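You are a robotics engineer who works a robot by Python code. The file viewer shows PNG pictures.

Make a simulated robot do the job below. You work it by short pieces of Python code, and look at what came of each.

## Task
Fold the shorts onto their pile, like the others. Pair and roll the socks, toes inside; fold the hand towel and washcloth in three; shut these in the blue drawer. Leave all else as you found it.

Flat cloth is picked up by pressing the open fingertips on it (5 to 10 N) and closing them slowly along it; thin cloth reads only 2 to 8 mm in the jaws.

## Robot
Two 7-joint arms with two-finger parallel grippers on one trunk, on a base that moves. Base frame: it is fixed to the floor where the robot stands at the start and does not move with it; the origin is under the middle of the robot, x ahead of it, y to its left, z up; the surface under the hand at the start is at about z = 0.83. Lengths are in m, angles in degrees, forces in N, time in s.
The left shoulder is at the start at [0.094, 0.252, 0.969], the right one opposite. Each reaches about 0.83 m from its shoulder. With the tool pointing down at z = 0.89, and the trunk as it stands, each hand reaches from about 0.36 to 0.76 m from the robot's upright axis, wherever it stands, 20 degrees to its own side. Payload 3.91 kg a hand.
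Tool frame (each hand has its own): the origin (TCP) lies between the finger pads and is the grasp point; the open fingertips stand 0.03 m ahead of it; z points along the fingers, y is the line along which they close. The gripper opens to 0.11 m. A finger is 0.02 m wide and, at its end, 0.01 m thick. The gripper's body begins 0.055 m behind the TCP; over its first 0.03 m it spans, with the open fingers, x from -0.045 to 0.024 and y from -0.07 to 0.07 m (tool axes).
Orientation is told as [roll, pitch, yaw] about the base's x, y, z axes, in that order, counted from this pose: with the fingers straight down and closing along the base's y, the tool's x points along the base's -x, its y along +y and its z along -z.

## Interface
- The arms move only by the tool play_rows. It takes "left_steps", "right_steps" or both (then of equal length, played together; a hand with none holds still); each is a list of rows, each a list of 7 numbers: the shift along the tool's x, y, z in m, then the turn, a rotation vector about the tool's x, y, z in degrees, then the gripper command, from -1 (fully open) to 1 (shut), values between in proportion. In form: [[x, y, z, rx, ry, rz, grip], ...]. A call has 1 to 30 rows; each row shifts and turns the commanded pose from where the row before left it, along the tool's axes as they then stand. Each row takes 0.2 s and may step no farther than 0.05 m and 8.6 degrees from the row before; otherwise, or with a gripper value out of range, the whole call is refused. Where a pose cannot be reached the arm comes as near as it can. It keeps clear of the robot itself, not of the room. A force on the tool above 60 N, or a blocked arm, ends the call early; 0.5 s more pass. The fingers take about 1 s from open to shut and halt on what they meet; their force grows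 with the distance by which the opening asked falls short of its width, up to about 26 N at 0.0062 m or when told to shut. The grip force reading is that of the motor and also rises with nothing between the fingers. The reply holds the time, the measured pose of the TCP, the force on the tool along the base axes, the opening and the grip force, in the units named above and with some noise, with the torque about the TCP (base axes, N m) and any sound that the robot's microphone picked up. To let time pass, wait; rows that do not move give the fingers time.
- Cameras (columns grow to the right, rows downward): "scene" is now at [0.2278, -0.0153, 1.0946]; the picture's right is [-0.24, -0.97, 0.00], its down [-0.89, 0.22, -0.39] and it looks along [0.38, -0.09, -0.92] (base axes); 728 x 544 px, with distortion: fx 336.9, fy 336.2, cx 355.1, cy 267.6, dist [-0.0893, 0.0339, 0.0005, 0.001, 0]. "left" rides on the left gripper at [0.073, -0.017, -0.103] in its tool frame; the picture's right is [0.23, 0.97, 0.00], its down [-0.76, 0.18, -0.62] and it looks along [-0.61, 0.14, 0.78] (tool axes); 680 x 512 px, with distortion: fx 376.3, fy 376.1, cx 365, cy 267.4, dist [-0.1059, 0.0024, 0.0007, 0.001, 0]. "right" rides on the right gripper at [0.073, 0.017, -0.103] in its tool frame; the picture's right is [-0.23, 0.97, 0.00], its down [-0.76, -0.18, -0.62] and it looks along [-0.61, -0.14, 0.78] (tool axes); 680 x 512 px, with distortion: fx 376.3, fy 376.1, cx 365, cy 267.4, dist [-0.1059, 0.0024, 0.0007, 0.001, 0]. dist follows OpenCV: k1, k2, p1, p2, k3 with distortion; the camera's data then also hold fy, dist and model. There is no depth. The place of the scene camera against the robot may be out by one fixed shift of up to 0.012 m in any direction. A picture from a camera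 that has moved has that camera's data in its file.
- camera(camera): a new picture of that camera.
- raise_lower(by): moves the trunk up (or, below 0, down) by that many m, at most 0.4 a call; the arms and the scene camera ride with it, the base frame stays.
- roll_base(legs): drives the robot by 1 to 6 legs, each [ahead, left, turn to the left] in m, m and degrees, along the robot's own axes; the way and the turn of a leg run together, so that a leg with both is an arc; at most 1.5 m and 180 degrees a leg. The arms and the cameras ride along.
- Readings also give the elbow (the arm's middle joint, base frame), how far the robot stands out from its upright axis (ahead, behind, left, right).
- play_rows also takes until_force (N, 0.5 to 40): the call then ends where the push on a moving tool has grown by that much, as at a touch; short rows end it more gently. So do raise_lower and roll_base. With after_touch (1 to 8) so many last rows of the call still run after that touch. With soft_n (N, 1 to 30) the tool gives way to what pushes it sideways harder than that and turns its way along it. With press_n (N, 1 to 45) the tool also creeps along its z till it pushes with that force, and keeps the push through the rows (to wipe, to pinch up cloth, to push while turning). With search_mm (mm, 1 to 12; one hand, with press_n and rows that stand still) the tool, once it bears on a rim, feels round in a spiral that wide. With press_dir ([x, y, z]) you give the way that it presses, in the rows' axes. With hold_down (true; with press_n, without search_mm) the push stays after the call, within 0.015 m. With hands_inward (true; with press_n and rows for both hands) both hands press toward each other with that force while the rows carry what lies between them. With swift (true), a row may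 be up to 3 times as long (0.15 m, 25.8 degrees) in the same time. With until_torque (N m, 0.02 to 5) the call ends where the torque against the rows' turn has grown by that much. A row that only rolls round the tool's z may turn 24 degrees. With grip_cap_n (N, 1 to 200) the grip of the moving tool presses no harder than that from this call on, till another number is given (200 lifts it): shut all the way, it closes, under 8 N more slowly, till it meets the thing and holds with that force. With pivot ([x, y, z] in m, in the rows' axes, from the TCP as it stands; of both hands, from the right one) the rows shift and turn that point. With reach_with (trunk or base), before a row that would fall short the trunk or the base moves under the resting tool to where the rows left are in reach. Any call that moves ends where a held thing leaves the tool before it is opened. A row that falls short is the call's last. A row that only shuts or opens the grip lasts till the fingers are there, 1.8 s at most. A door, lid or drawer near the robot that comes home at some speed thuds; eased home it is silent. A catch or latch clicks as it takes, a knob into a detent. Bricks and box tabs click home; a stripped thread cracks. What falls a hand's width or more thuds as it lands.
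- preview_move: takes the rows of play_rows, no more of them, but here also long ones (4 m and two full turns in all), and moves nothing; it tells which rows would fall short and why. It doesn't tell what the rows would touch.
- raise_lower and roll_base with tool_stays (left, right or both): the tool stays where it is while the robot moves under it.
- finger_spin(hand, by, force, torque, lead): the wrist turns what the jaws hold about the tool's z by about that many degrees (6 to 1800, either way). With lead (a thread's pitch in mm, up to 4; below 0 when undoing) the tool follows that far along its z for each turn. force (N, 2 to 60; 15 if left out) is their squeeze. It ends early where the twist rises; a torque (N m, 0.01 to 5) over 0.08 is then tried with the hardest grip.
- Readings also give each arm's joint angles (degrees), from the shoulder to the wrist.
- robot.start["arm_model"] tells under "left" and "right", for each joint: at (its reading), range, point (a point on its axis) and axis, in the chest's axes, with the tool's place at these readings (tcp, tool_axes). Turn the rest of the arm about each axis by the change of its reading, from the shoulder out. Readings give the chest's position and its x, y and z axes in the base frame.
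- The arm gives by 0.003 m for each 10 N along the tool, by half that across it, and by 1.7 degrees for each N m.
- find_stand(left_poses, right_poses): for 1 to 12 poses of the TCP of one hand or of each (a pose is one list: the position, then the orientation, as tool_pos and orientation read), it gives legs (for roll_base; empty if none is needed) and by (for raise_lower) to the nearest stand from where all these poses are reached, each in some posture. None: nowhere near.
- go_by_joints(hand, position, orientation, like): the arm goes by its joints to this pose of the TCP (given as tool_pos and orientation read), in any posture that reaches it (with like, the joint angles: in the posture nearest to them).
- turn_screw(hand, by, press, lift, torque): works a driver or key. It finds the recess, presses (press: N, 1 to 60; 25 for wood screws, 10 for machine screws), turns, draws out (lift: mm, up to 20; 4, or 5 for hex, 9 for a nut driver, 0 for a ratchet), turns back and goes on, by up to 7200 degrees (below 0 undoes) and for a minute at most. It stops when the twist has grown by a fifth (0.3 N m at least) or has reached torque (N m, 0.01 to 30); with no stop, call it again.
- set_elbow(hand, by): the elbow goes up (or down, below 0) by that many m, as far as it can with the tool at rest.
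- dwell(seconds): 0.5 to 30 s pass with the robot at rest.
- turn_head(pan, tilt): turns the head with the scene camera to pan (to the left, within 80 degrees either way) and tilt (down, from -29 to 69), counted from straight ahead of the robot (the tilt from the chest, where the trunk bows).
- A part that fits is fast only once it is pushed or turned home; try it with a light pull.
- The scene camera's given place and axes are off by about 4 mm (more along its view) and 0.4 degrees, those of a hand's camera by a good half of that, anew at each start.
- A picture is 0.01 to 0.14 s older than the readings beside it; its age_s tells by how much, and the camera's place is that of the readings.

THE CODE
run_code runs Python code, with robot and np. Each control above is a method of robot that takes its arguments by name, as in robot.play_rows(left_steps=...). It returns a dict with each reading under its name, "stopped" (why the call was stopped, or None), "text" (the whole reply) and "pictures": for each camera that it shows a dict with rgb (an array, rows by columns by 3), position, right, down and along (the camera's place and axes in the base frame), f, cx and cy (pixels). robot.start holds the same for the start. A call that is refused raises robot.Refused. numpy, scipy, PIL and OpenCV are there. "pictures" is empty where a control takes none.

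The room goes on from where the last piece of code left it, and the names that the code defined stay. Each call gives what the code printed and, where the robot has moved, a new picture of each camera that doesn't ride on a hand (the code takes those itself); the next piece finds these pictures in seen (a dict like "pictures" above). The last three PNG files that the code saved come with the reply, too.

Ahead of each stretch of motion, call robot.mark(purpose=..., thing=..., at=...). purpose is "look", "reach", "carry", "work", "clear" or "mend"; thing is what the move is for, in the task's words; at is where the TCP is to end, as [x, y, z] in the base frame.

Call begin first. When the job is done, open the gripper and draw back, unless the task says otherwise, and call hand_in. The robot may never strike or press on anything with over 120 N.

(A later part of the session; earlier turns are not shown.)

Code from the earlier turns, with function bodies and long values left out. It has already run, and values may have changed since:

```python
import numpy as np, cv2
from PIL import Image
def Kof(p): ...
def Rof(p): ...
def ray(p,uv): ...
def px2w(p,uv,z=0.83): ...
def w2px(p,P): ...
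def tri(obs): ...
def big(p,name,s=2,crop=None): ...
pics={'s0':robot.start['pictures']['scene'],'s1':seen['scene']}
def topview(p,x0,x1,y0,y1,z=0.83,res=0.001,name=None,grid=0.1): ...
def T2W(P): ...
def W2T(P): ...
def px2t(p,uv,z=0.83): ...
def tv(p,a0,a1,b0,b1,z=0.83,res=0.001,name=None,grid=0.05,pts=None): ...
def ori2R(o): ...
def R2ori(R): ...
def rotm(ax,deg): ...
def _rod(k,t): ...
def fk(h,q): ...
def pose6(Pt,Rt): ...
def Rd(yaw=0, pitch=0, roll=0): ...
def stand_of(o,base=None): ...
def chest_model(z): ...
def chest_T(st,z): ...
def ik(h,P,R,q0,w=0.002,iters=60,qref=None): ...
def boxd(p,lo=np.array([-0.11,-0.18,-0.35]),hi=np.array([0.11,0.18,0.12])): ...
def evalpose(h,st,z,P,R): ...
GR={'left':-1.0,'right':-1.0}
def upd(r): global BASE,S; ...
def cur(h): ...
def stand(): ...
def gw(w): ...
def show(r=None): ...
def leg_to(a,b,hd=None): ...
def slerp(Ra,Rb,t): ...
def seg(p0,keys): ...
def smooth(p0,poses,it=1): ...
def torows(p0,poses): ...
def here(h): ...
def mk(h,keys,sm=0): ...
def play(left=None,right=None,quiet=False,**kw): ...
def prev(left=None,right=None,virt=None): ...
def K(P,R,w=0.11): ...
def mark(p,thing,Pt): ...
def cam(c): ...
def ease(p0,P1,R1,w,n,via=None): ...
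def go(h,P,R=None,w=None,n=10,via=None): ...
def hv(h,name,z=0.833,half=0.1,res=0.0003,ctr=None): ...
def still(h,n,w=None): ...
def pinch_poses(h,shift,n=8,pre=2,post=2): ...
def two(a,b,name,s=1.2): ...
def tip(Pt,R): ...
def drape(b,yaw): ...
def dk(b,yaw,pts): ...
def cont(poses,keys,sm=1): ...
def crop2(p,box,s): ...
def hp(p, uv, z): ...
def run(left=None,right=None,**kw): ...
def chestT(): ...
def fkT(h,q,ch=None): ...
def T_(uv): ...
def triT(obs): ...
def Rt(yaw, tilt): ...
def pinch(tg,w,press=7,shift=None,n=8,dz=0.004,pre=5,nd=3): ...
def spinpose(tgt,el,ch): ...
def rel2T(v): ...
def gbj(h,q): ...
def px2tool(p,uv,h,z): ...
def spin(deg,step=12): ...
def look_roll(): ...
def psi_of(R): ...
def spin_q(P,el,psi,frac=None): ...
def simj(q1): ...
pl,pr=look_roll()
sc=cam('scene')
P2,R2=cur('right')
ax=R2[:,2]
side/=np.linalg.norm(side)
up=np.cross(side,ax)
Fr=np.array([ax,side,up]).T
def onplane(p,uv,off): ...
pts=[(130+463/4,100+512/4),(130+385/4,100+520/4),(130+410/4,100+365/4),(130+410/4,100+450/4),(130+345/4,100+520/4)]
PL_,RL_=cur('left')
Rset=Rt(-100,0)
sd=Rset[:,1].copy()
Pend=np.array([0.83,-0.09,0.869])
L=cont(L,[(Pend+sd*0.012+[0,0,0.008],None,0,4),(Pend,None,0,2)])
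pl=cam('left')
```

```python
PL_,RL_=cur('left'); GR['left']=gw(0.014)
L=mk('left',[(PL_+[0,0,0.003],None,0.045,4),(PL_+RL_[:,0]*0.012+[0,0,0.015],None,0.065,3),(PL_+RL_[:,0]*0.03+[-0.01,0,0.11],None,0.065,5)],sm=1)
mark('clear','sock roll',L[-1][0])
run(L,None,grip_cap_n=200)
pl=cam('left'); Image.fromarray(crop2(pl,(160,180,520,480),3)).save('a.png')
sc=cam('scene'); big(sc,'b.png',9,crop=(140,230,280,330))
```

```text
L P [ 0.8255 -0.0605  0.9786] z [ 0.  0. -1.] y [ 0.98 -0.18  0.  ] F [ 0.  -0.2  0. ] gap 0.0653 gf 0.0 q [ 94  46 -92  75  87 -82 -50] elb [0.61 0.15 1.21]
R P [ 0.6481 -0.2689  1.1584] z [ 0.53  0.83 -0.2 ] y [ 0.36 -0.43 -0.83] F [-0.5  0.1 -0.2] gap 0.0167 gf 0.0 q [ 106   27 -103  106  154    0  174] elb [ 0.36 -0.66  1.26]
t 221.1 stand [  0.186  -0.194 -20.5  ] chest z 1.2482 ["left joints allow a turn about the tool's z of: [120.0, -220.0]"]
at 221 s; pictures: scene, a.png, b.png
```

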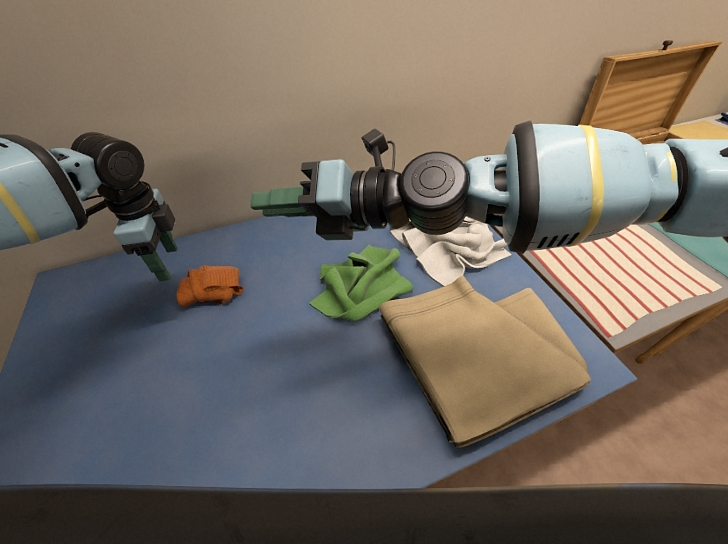

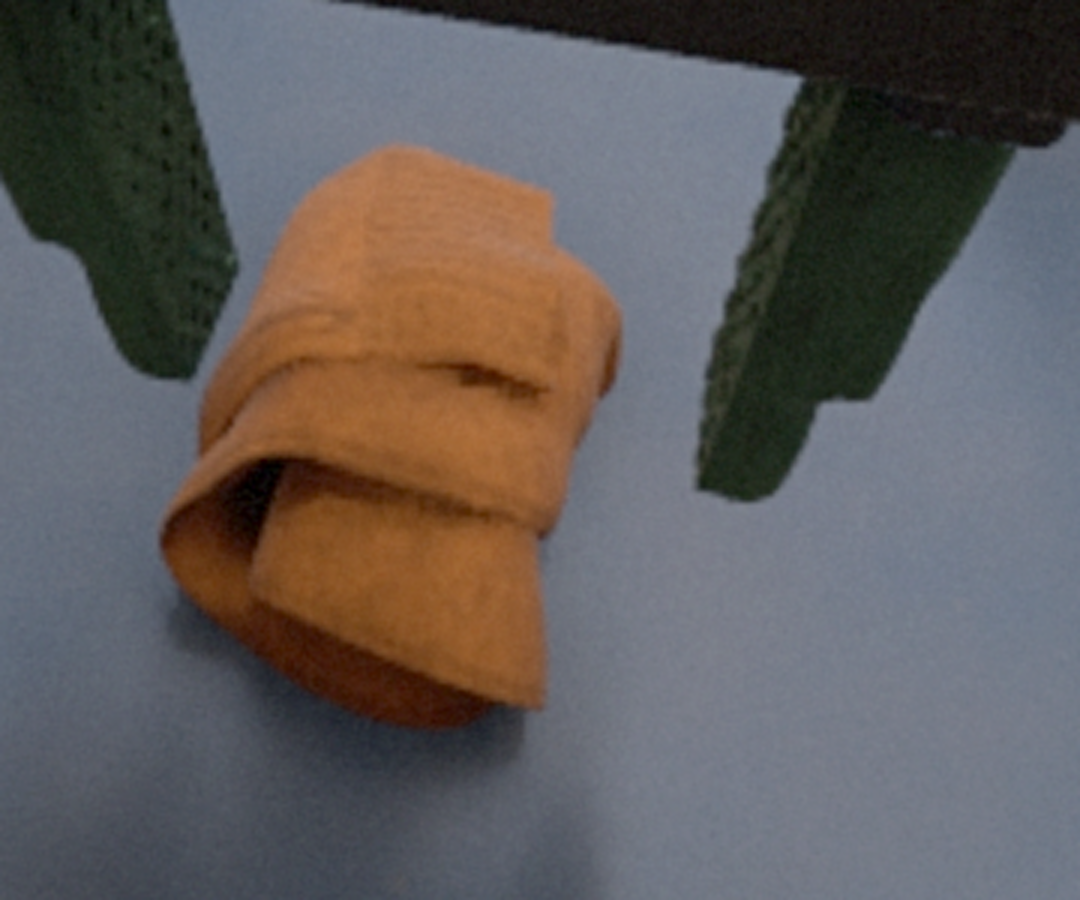

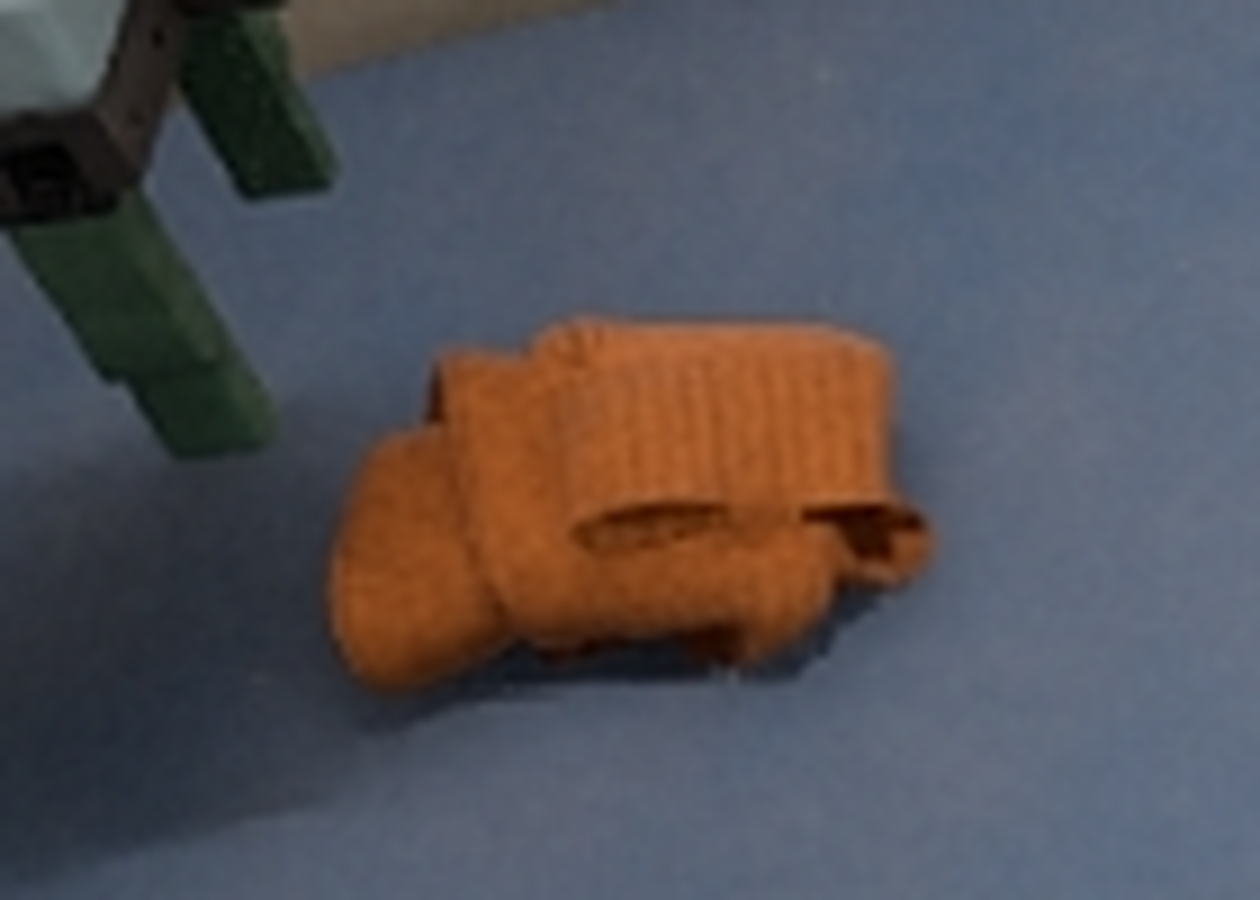

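```python
def gam(im,g): return (255*(im/255.)**g).astype(np.uint8)
a=cv2.resize(pics['s7']['rgb'][150:245,335:475],None,fx=8,fy=8,interpolation=cv2.INTER_CUBIC)
b=cv2.resize(pics['s6']['rgb'][150:245,335:475],None,fx=8,fy=8,interpolation=cv2.INTER_CUBIC)
Image.fromarray(gam(b,1.5)).save('a.png')
c=cv2.resize(pics['s4']['rgb'][135:230,415:560],None,fx=8,fy=8,interpolation=cv2.INTER_CUBIC)
Image.fromarray(gam(c,1.5)).save('b.png')
d=cv2.resize(pics['s2']['rgb'][145:220,390:505],None,fx=10,fy=10,interpolation=cv2.INTER_CUBIC)
Image.fromarray(gam(d,1.5)).save('c.png')
```

```text
at 221 s; pictures: a.png, b.png, c.png
```

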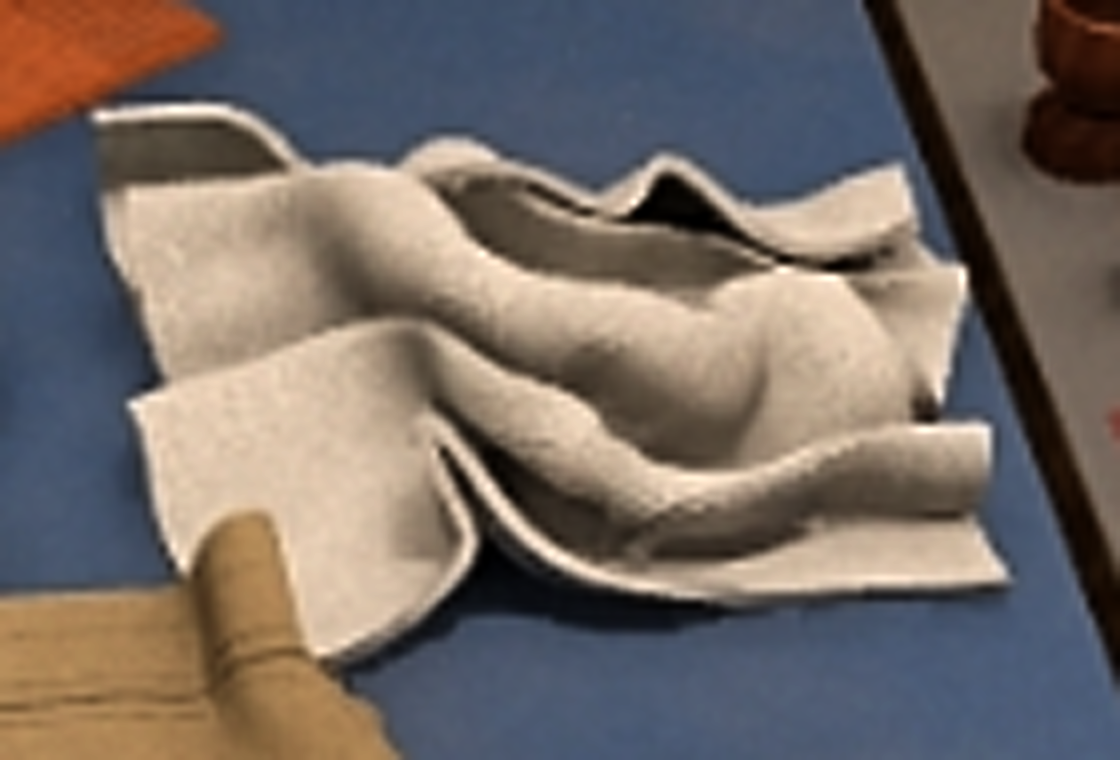

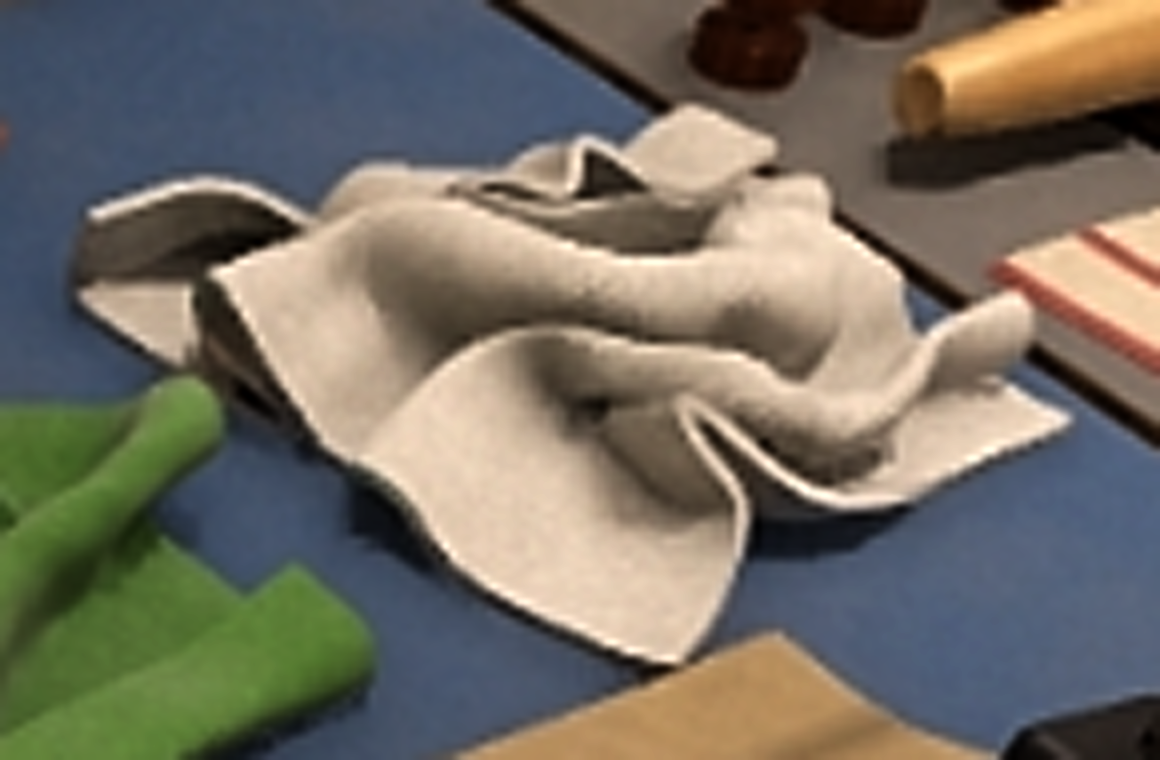

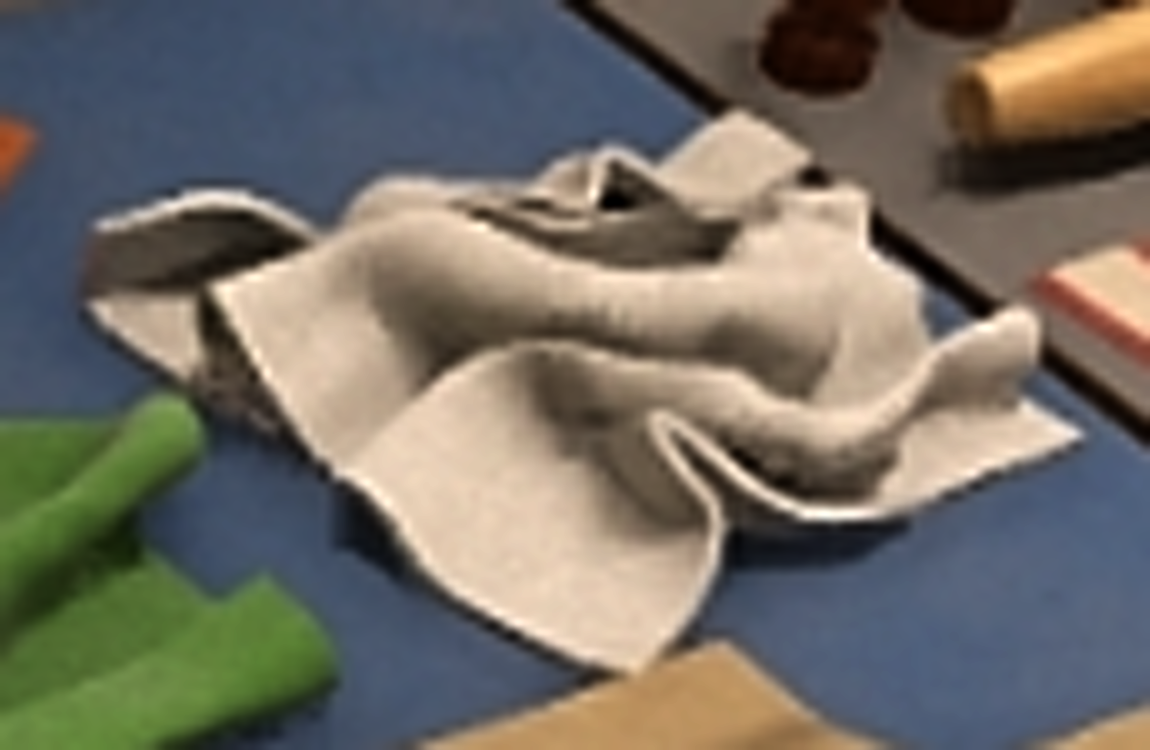

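```python
def from_stand(st2,P,R):
    """pose now that becomes (P,R) after driving to st2"""
    st=stand(); Q=rotm([0,0,1],st[2]-st2[2]); return np.array([st[0],st[1],0])+Q@(np.array(P,float)-np.array([st2[0],st2[1],0])),Q@R
def ikT(h,P,R,q0):
    c,Rc=chestT(); return ik(h,Rc.T@(np.array(P)-c),Rc.T@R,q0)
ST=(0.16,-0.66,0)
Pr,Rr_=from_stand(ST,[0.78,-0.80,1.03],Rd(yaw=90,pitch=12))
q,e,_=ikT('right',Pr,Rr_,[92,20,-80,75,80,-90,-30]); print(q,e); simj(q)
mark('reach','hand towel',[0.78,-0.80,1.03])
r=gbj('right',q)
```

```text
[ 94.3065  19.1472 -81.9225  64.8739  72.9754 -83.7866 -44.8416] 0.00011299289171158096
0.0 [ 0.6485 -0.2692  1.1587] [ 0.53  0.83 -0.2 ] 237 elbow [ 0.36 -0.66  1.26]
0.2 [ 0.6607 -0.2773  1.1435] [ 0.41  0.85 -0.33] 180 elbow [ 0.37 -0.66  1.25]
0.4 [ 0.6808 -0.3101  1.1119] [ 0.36  0.76 -0.54] 125 elbow [ 0.37 -0.65  1.24]
0.6 [ 0.7047 -0.3692  1.0759] [ 0.34  0.56 -0.75] 70 elbow [ 0.38 -0.64  1.23]
0.8 [ 0.7212 -0.4502  1.0463] [ 0.31  0.26 -0.91] 9 elbow [ 0.38 -0.64  1.22]
1.0 [ 0.718 -0.542  1.03 ] [ 0.19 -0.07 -0.98] 270 elbow [ 0.39 -0.63  1.21]
L P [ 0.8256 -0.0607  0.9787] z [-0.  0. -1.] y [ 0.98 -0.18 -0.  ] F [-0.  -0.1  0.1] gap 0.0653 gf 0.0 q [ 94  46 -92  75  87 -82 -51] elb [0.61 0.15 1.21]
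R P [ 0.7178 -0.5418  1.0302] z [ 0.19 -0.07 -0.98] y [-0.92  0.34 -0.21] F [-0.5  0.1  0.2] gap 0.0167 gf 0.0 q [ 95  19 -84  65  75 -82 -45] elb [ 0.39 -0.63  1.21]
t 227.0 stand [  0.186  -0.194 -20.5  ] chest z 1.2491 []
at 227 s; pictures: scene
```

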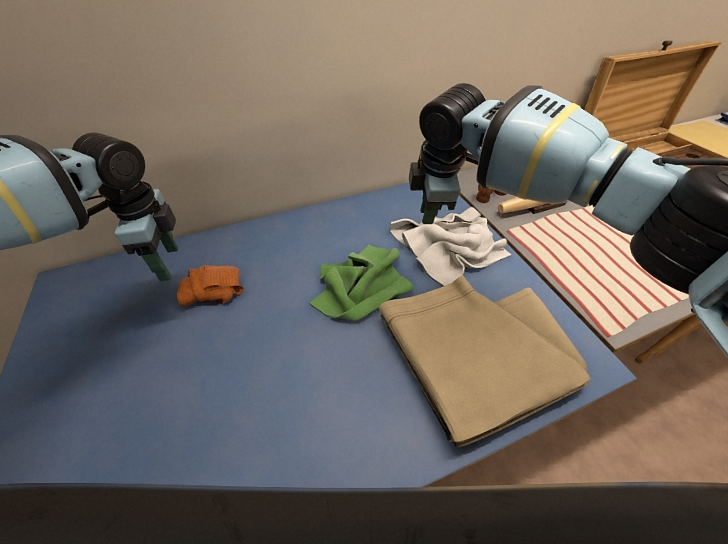

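```python
r=upd(robot.roll_base(legs=[leg_to(*ST)])); show()
s9=pics['s9']=cam('scene'); pl=pics['l9']=cam('left'); pr=pics['r9']=cam('right')
two(pl,pr,'a.png')
Image.fromarray(gam(cv2.resize(s9['rgb'][170:300,270:450],None,fx=7,fy=7,interpolation=cv2.INTER_CUBIC),1.4)).save('b.png')
```

```text
L P [ 0.7154 -0.3169  0.979 ] z [ 0.  0. -1.] y [0.99 0.16 0.  ] F [-0.   0.1  0.2] gap 0.0653 gf 0.1 q [ 94  46 -92  75  87 -82 -51] elb [ 0.44 -0.19  1.21]
R P [ 0.7732 -0.8064  1.0305] z [ 0.21 -0.   -0.98] y [-0.98  0.02 -0.21] F [-0.4 -0.4  0.3] gap 0.0167 gf 0.1 q [ 95  19 -84  65  75 -82 -45] elb [ 0.49 -1.    1.21]
t 231.7 stand [ 0.164 -0.655 -1.4  ] chest z 1.2491 []
at 232 s; pictures: scene, a.png, b.png
```

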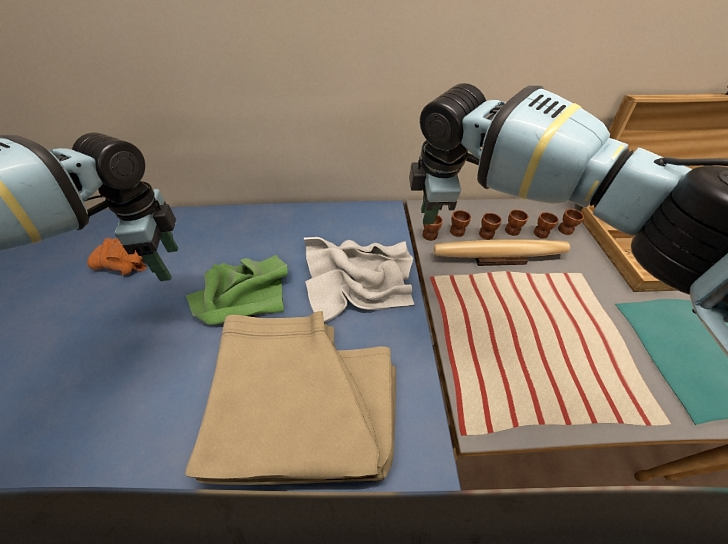

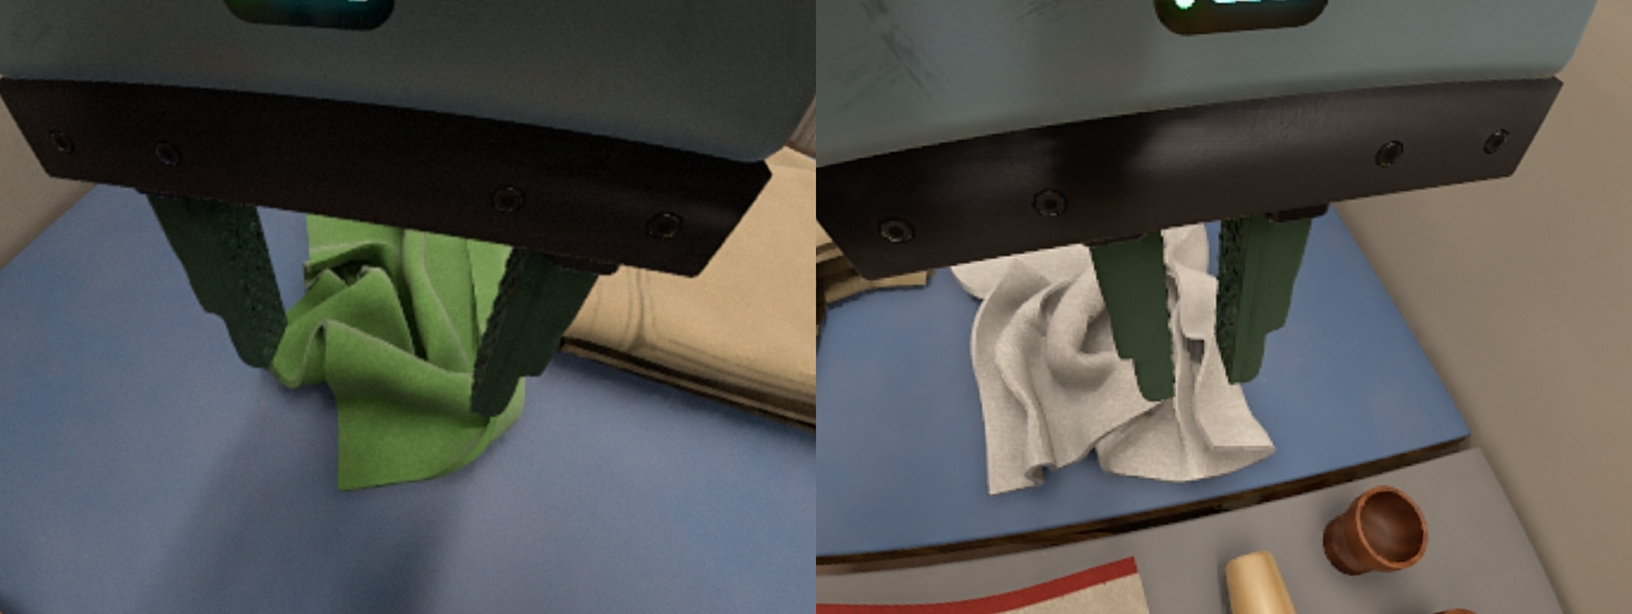

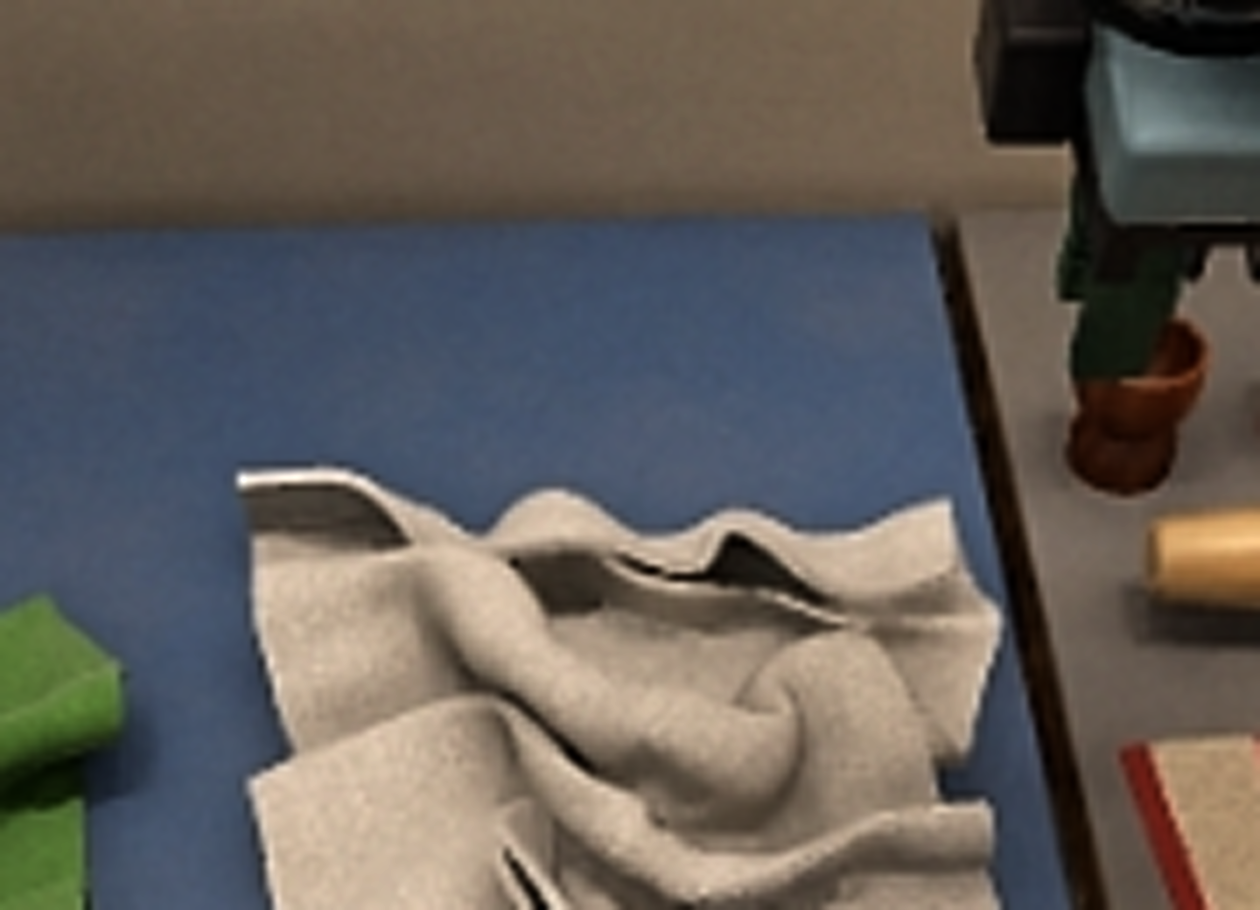

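```python
Image.fromarray(gam(cv2.resize(s9['rgb'][225:345,290:430],None,fx=8,fy=8,interpolation=cv2.INTER_CUBIC),1.4)).save('b.png')
Image.fromarray(gam(cv2.resize(pr['rgb'][::-1,::-1][175:430,80:410],None,fx=4,fy=4,interpolation=cv2.INTER_CUBIC),1.3)).save('a.png')
tv(s9,0.58,0.95,-0.85,-0.25,z=0.835,res=0.0005,name='c.png',grid=0.02);
print('B',triT([(pr,T_((145,411))),(s9,(414,304.5))]))
print('D',triT([(pr,T_((331,372))),(s9,(402,254))]))
```

```text
B (array([ 0.6919, -0.7896,  0.841 ]), [array([ 2.3, -4.2]), array([-1.3, -0.8])])
D (array([ 0.8329, -0.7825,  0.8471]), [array([ 0.5, -0.9]), array([-0.2, -0.3])])
at 232 s; pictures: b.png, a.png, c.png
```

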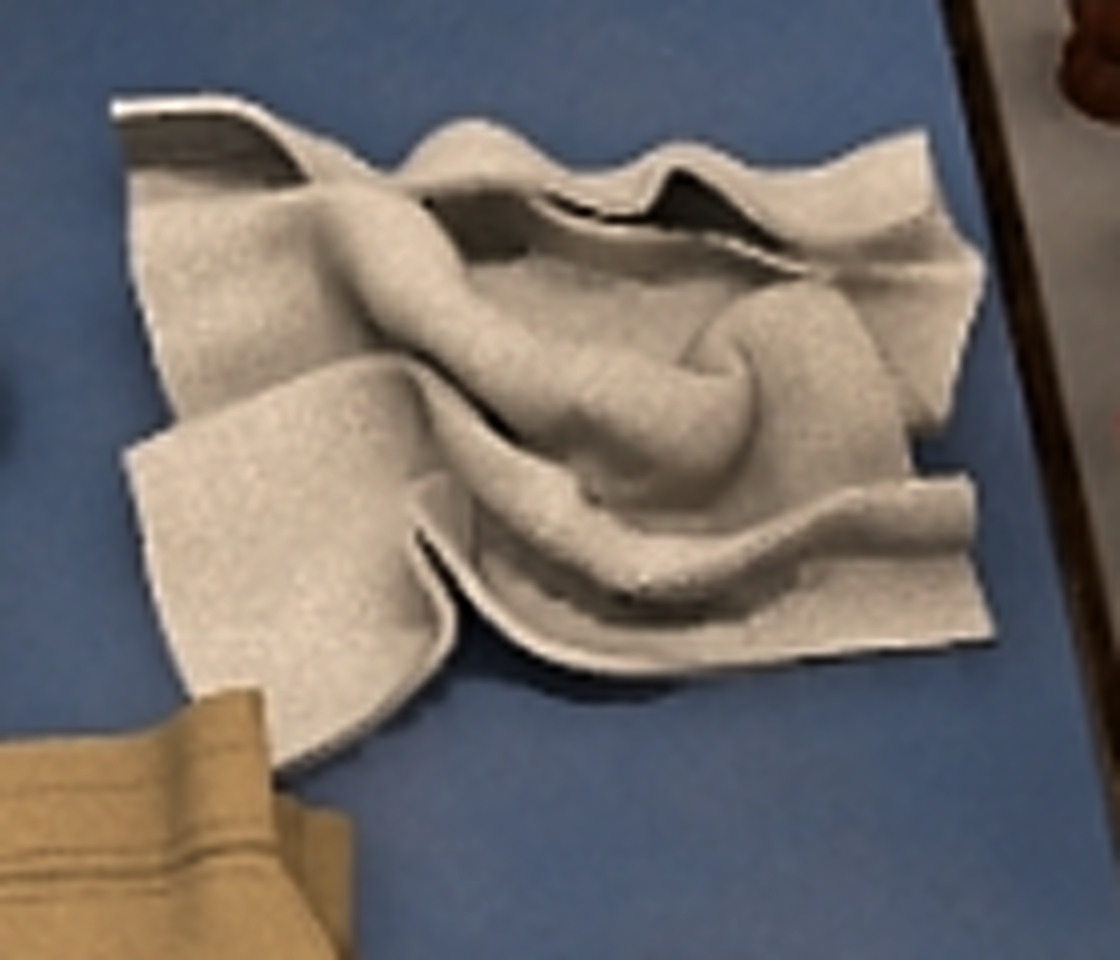

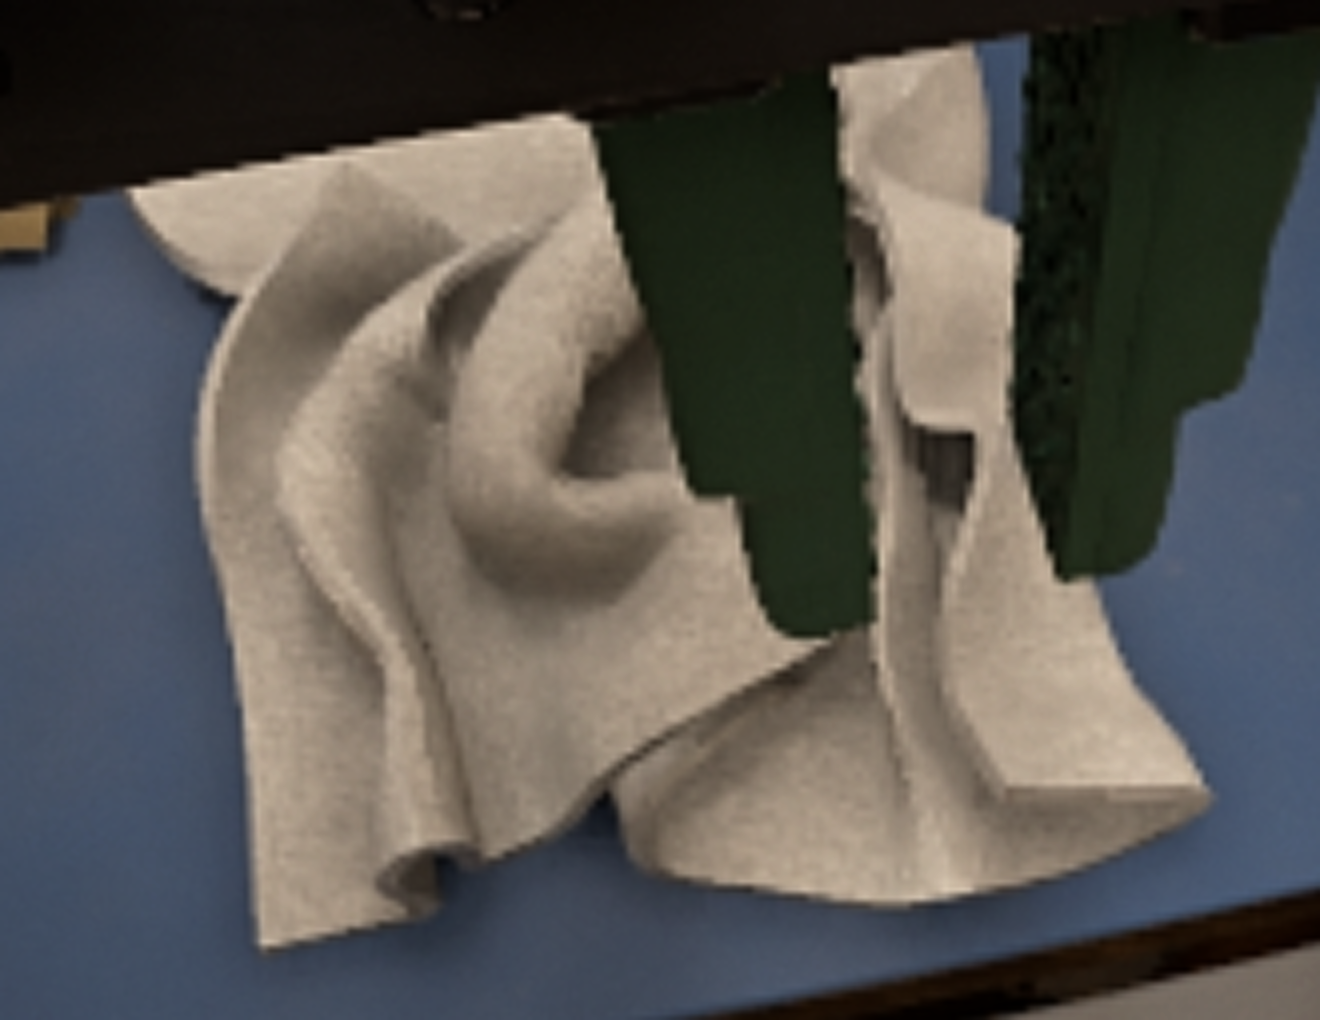

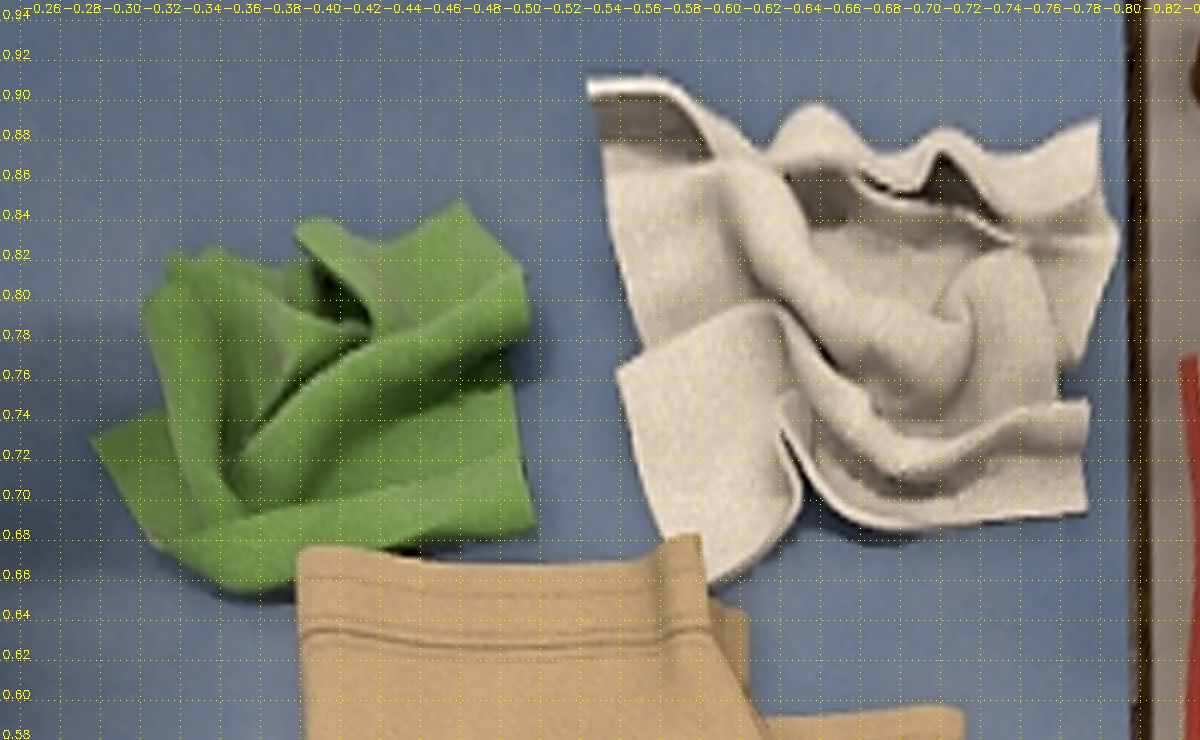

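```python
RA=Rd(yaw=-70); RB=Rd(yaw=90)
L=go('left',[0.686,-0.607,0.925],RA,0.04,12,via=[[0.70,-0.56,1.0]])
Rr=go('right',[0.689,-0.775,0.905],RB,0.038,12)
mark('reach','hand towel',[0.684,-0.608,0.862])
run(L,Rr)
pl=hv('left','a.png',z=0.836); pr=hv('right','b.png',z=0.835)
```

```text
L P [ 0.6868 -0.6076  0.9252] z [-0.  0. -1.] y [ 0.94  0.34 -0.  ] F [0.  0.  0.2] gap 0.0415 gf 0.1 q [ 89  13 -94  70  81 -80 -11] elb [ 0.51 -0.36  1.17]
R P [ 0.6896 -0.7753  0.9053] z [ 0. -0. -1.] y [-1. -0. -0.] F [-0.6 -0.3  0.1] gap 0.0388 gf 0.1 q [ 83  19 -87  71  74 -82 -38] elb [ 0.48 -0.99  1.15]
t 234.5 stand [ 0.164 -0.655 -1.4  ] chest z 1.2491 ["left joints allow a turn about the tool's z of: [160.0, -180.0]", "right joints allow a turn about the tool's z of: [250.0, -130.0]"]
at 235 s; pictures: scene, a.png, b.png
```

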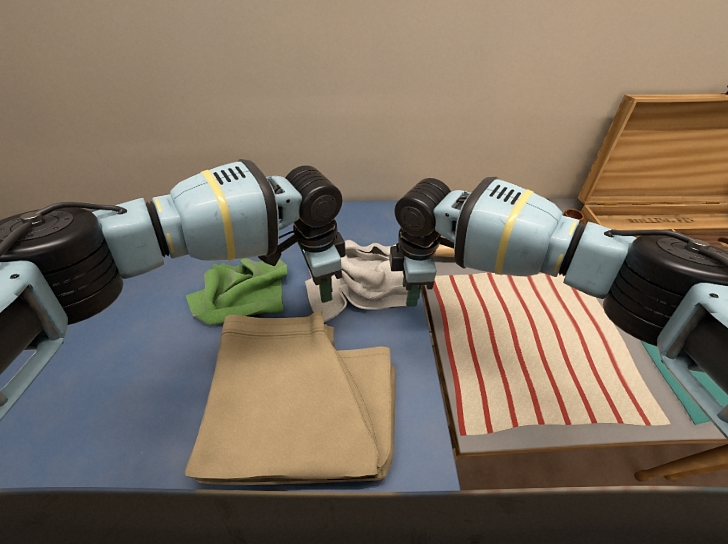

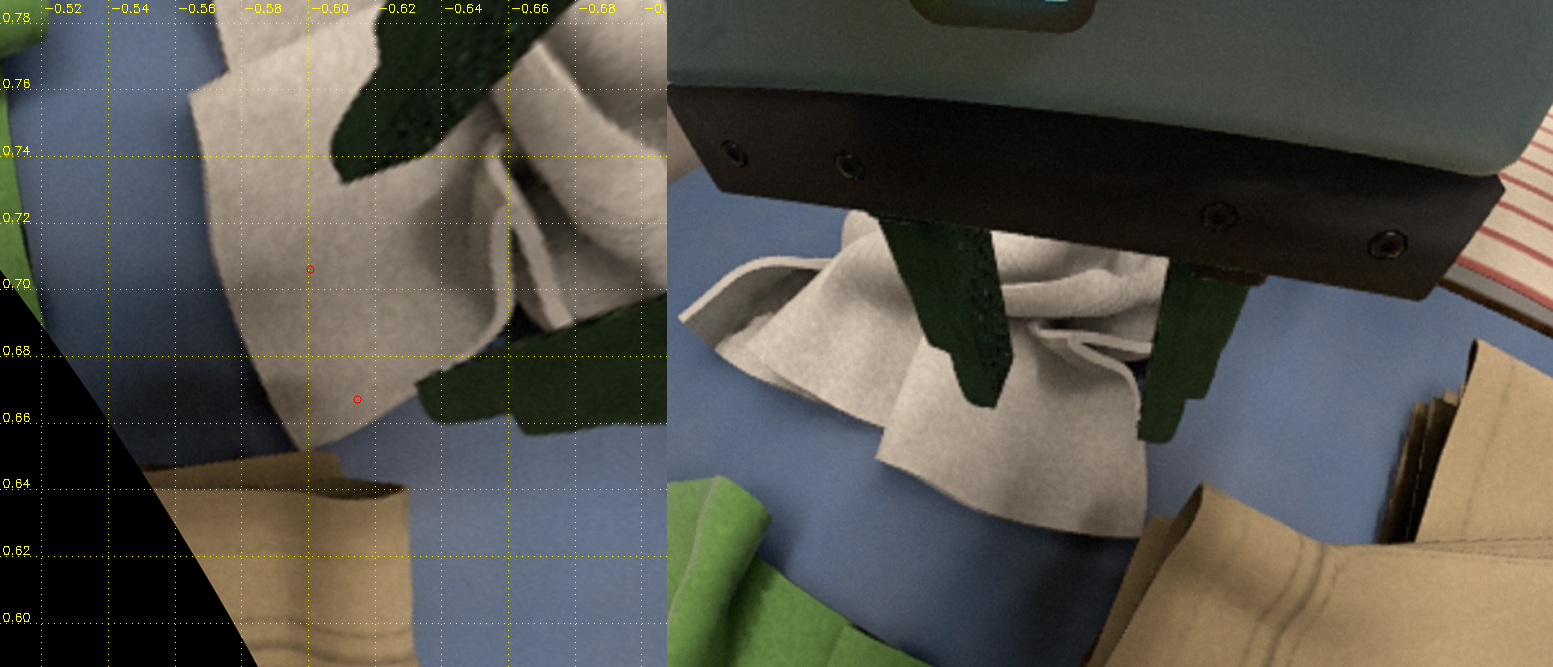

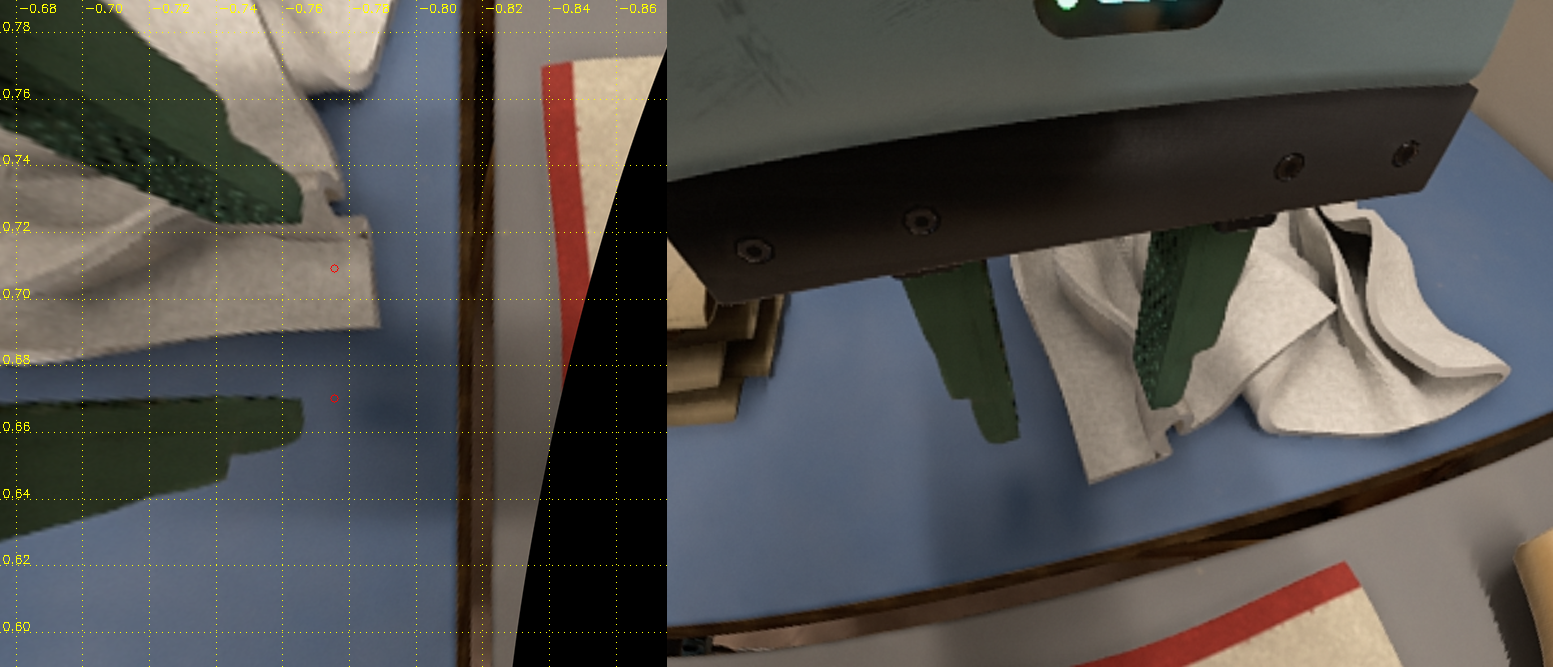

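```python
L=mk('left',[([0.686,-0.607,0.885],RA,0.04,3),([0.686,-0.607,0.874],RA,0.04,3)],sm=1)
Rr=mk('right',[([0.684,-0.772,0.872],RB,0.038,3),([0.706,-0.772,0.872],RB,0.038,3)],sm=0)
run(L,Rr,quiet=True)
r=pinch({'left':([0.686,-0.607,0.832],RA),'right':([0.707,-0.772,0.834],RB)},{'left':0.04,'right':0.038},press=6,shift={'right':[0.008,0,0]},nd=1,pre=4,n=7)
pl=cam('left'); pr=cam('right'); two(pl,pr,'a.png')
```

```text
L P [ 0.687  -0.6066  0.8616] z [ 0. -0. -1.] y [0.94 0.34 0.  ] F [-0.7  0.7  6.6] gap 0.0044 gf 25.9 q [ 83  11 -95  63  77 -75 -14] elb [ 0.5  -0.38  1.14]
R P [ 0.7154 -0.772   0.8698] z [ 0.01  0.   -1.  ] y [-1.    0.   -0.01] F [0.9 0.1 4. ] gap 0.0 gf 20.2 q [ 81  13 -88  57  74 -77 -46] elb [ 0.48 -0.96  1.13]
t 240.2 stand [ 0.164 -0.655 -1.4  ] chest z 1.2491 ["left joints allow a turn about the tool's z of: [160.0, -190.0]", "right joints allow a turn about the tool's z of: [220.0, -120.0]"]
at 240 s; pictures: scene, a.png
```

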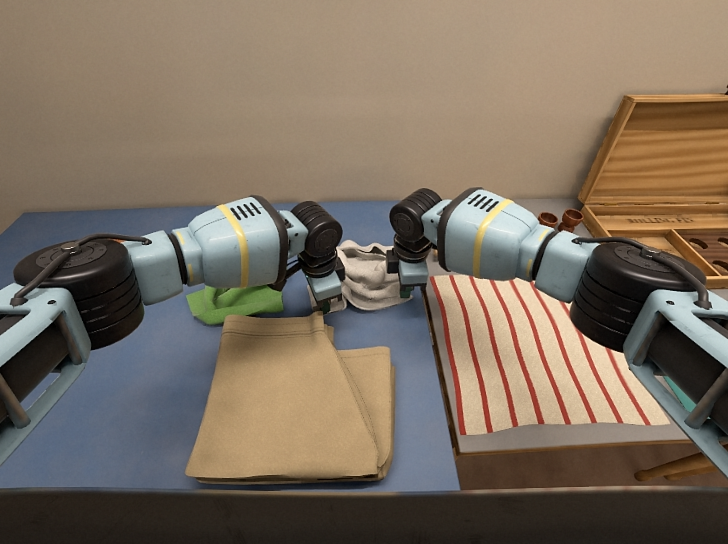

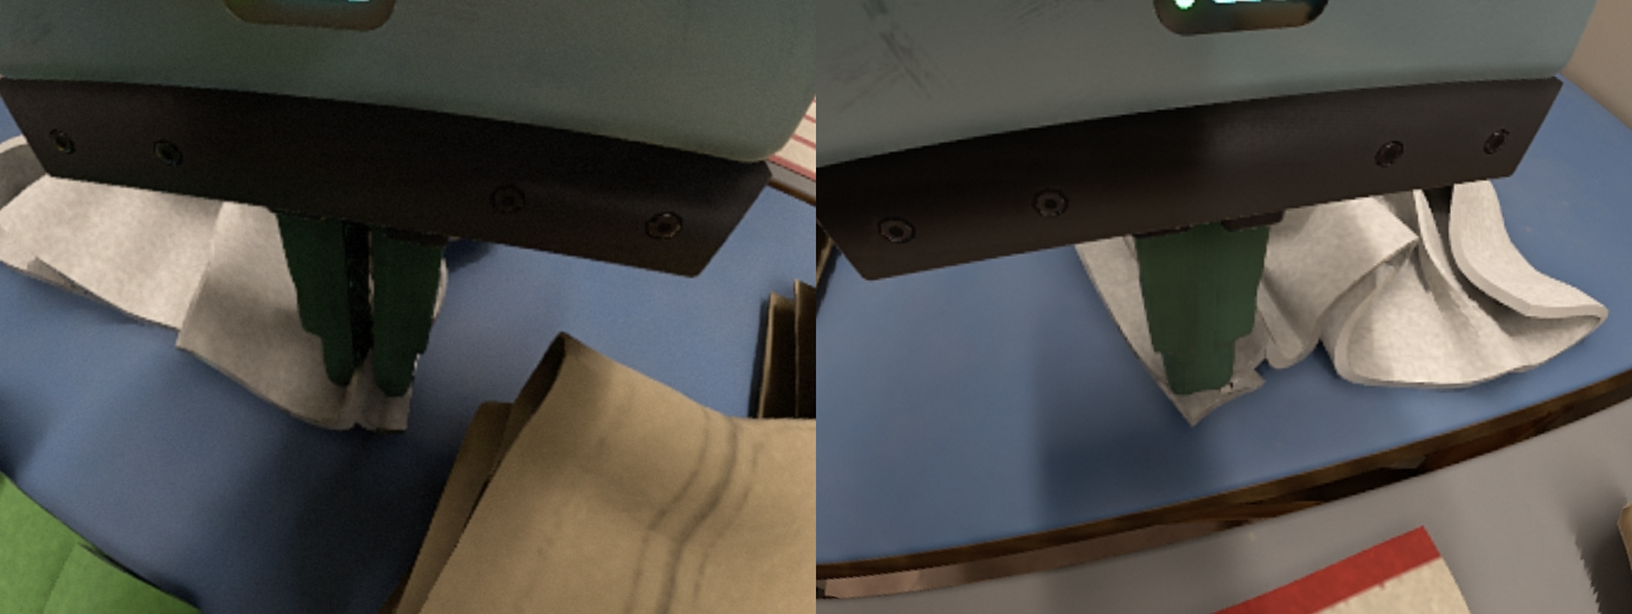

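```python
mark('mend','hand towel',[0.70,-0.772,0.862])
run(None,mk('right',[([0.712,-0.772,0.885],RB,0.0,2),([0.70,-0.772,0.895],RB,0.045,3)]))
pr=hv('right','b.png',z=0.836,half=0.07,res=0.0002)
```

```text
L P [ 0.687  -0.6066  0.8617] z [ 0. -0. -1.] y [0.94 0.34 0.  ] F [-0.8  1.1  5.9] gap 0.0044 gf 25.1 q [ 83  11 -95  63  77 -75 -14] elb [ 0.5  -0.38  1.14]
R P [ 0.6999 -0.7722  0.8928] z [-0. -0. -1.] y [-1. -0.  0.] F [-0.2 -0.1 -0.1] gap 0.0445 gf 0.1 q [ 82  16 -87  66  75 -80 -41] elb [ 0.48 -0.98  1.14]
t 241.9 stand [ 0.164 -0.655 -1.4  ] chest z 1.2491 ["right joints allow a turn about the tool's z of: [220.0, -130.0]"]
at 242 s; pictures: scene, b.png
```

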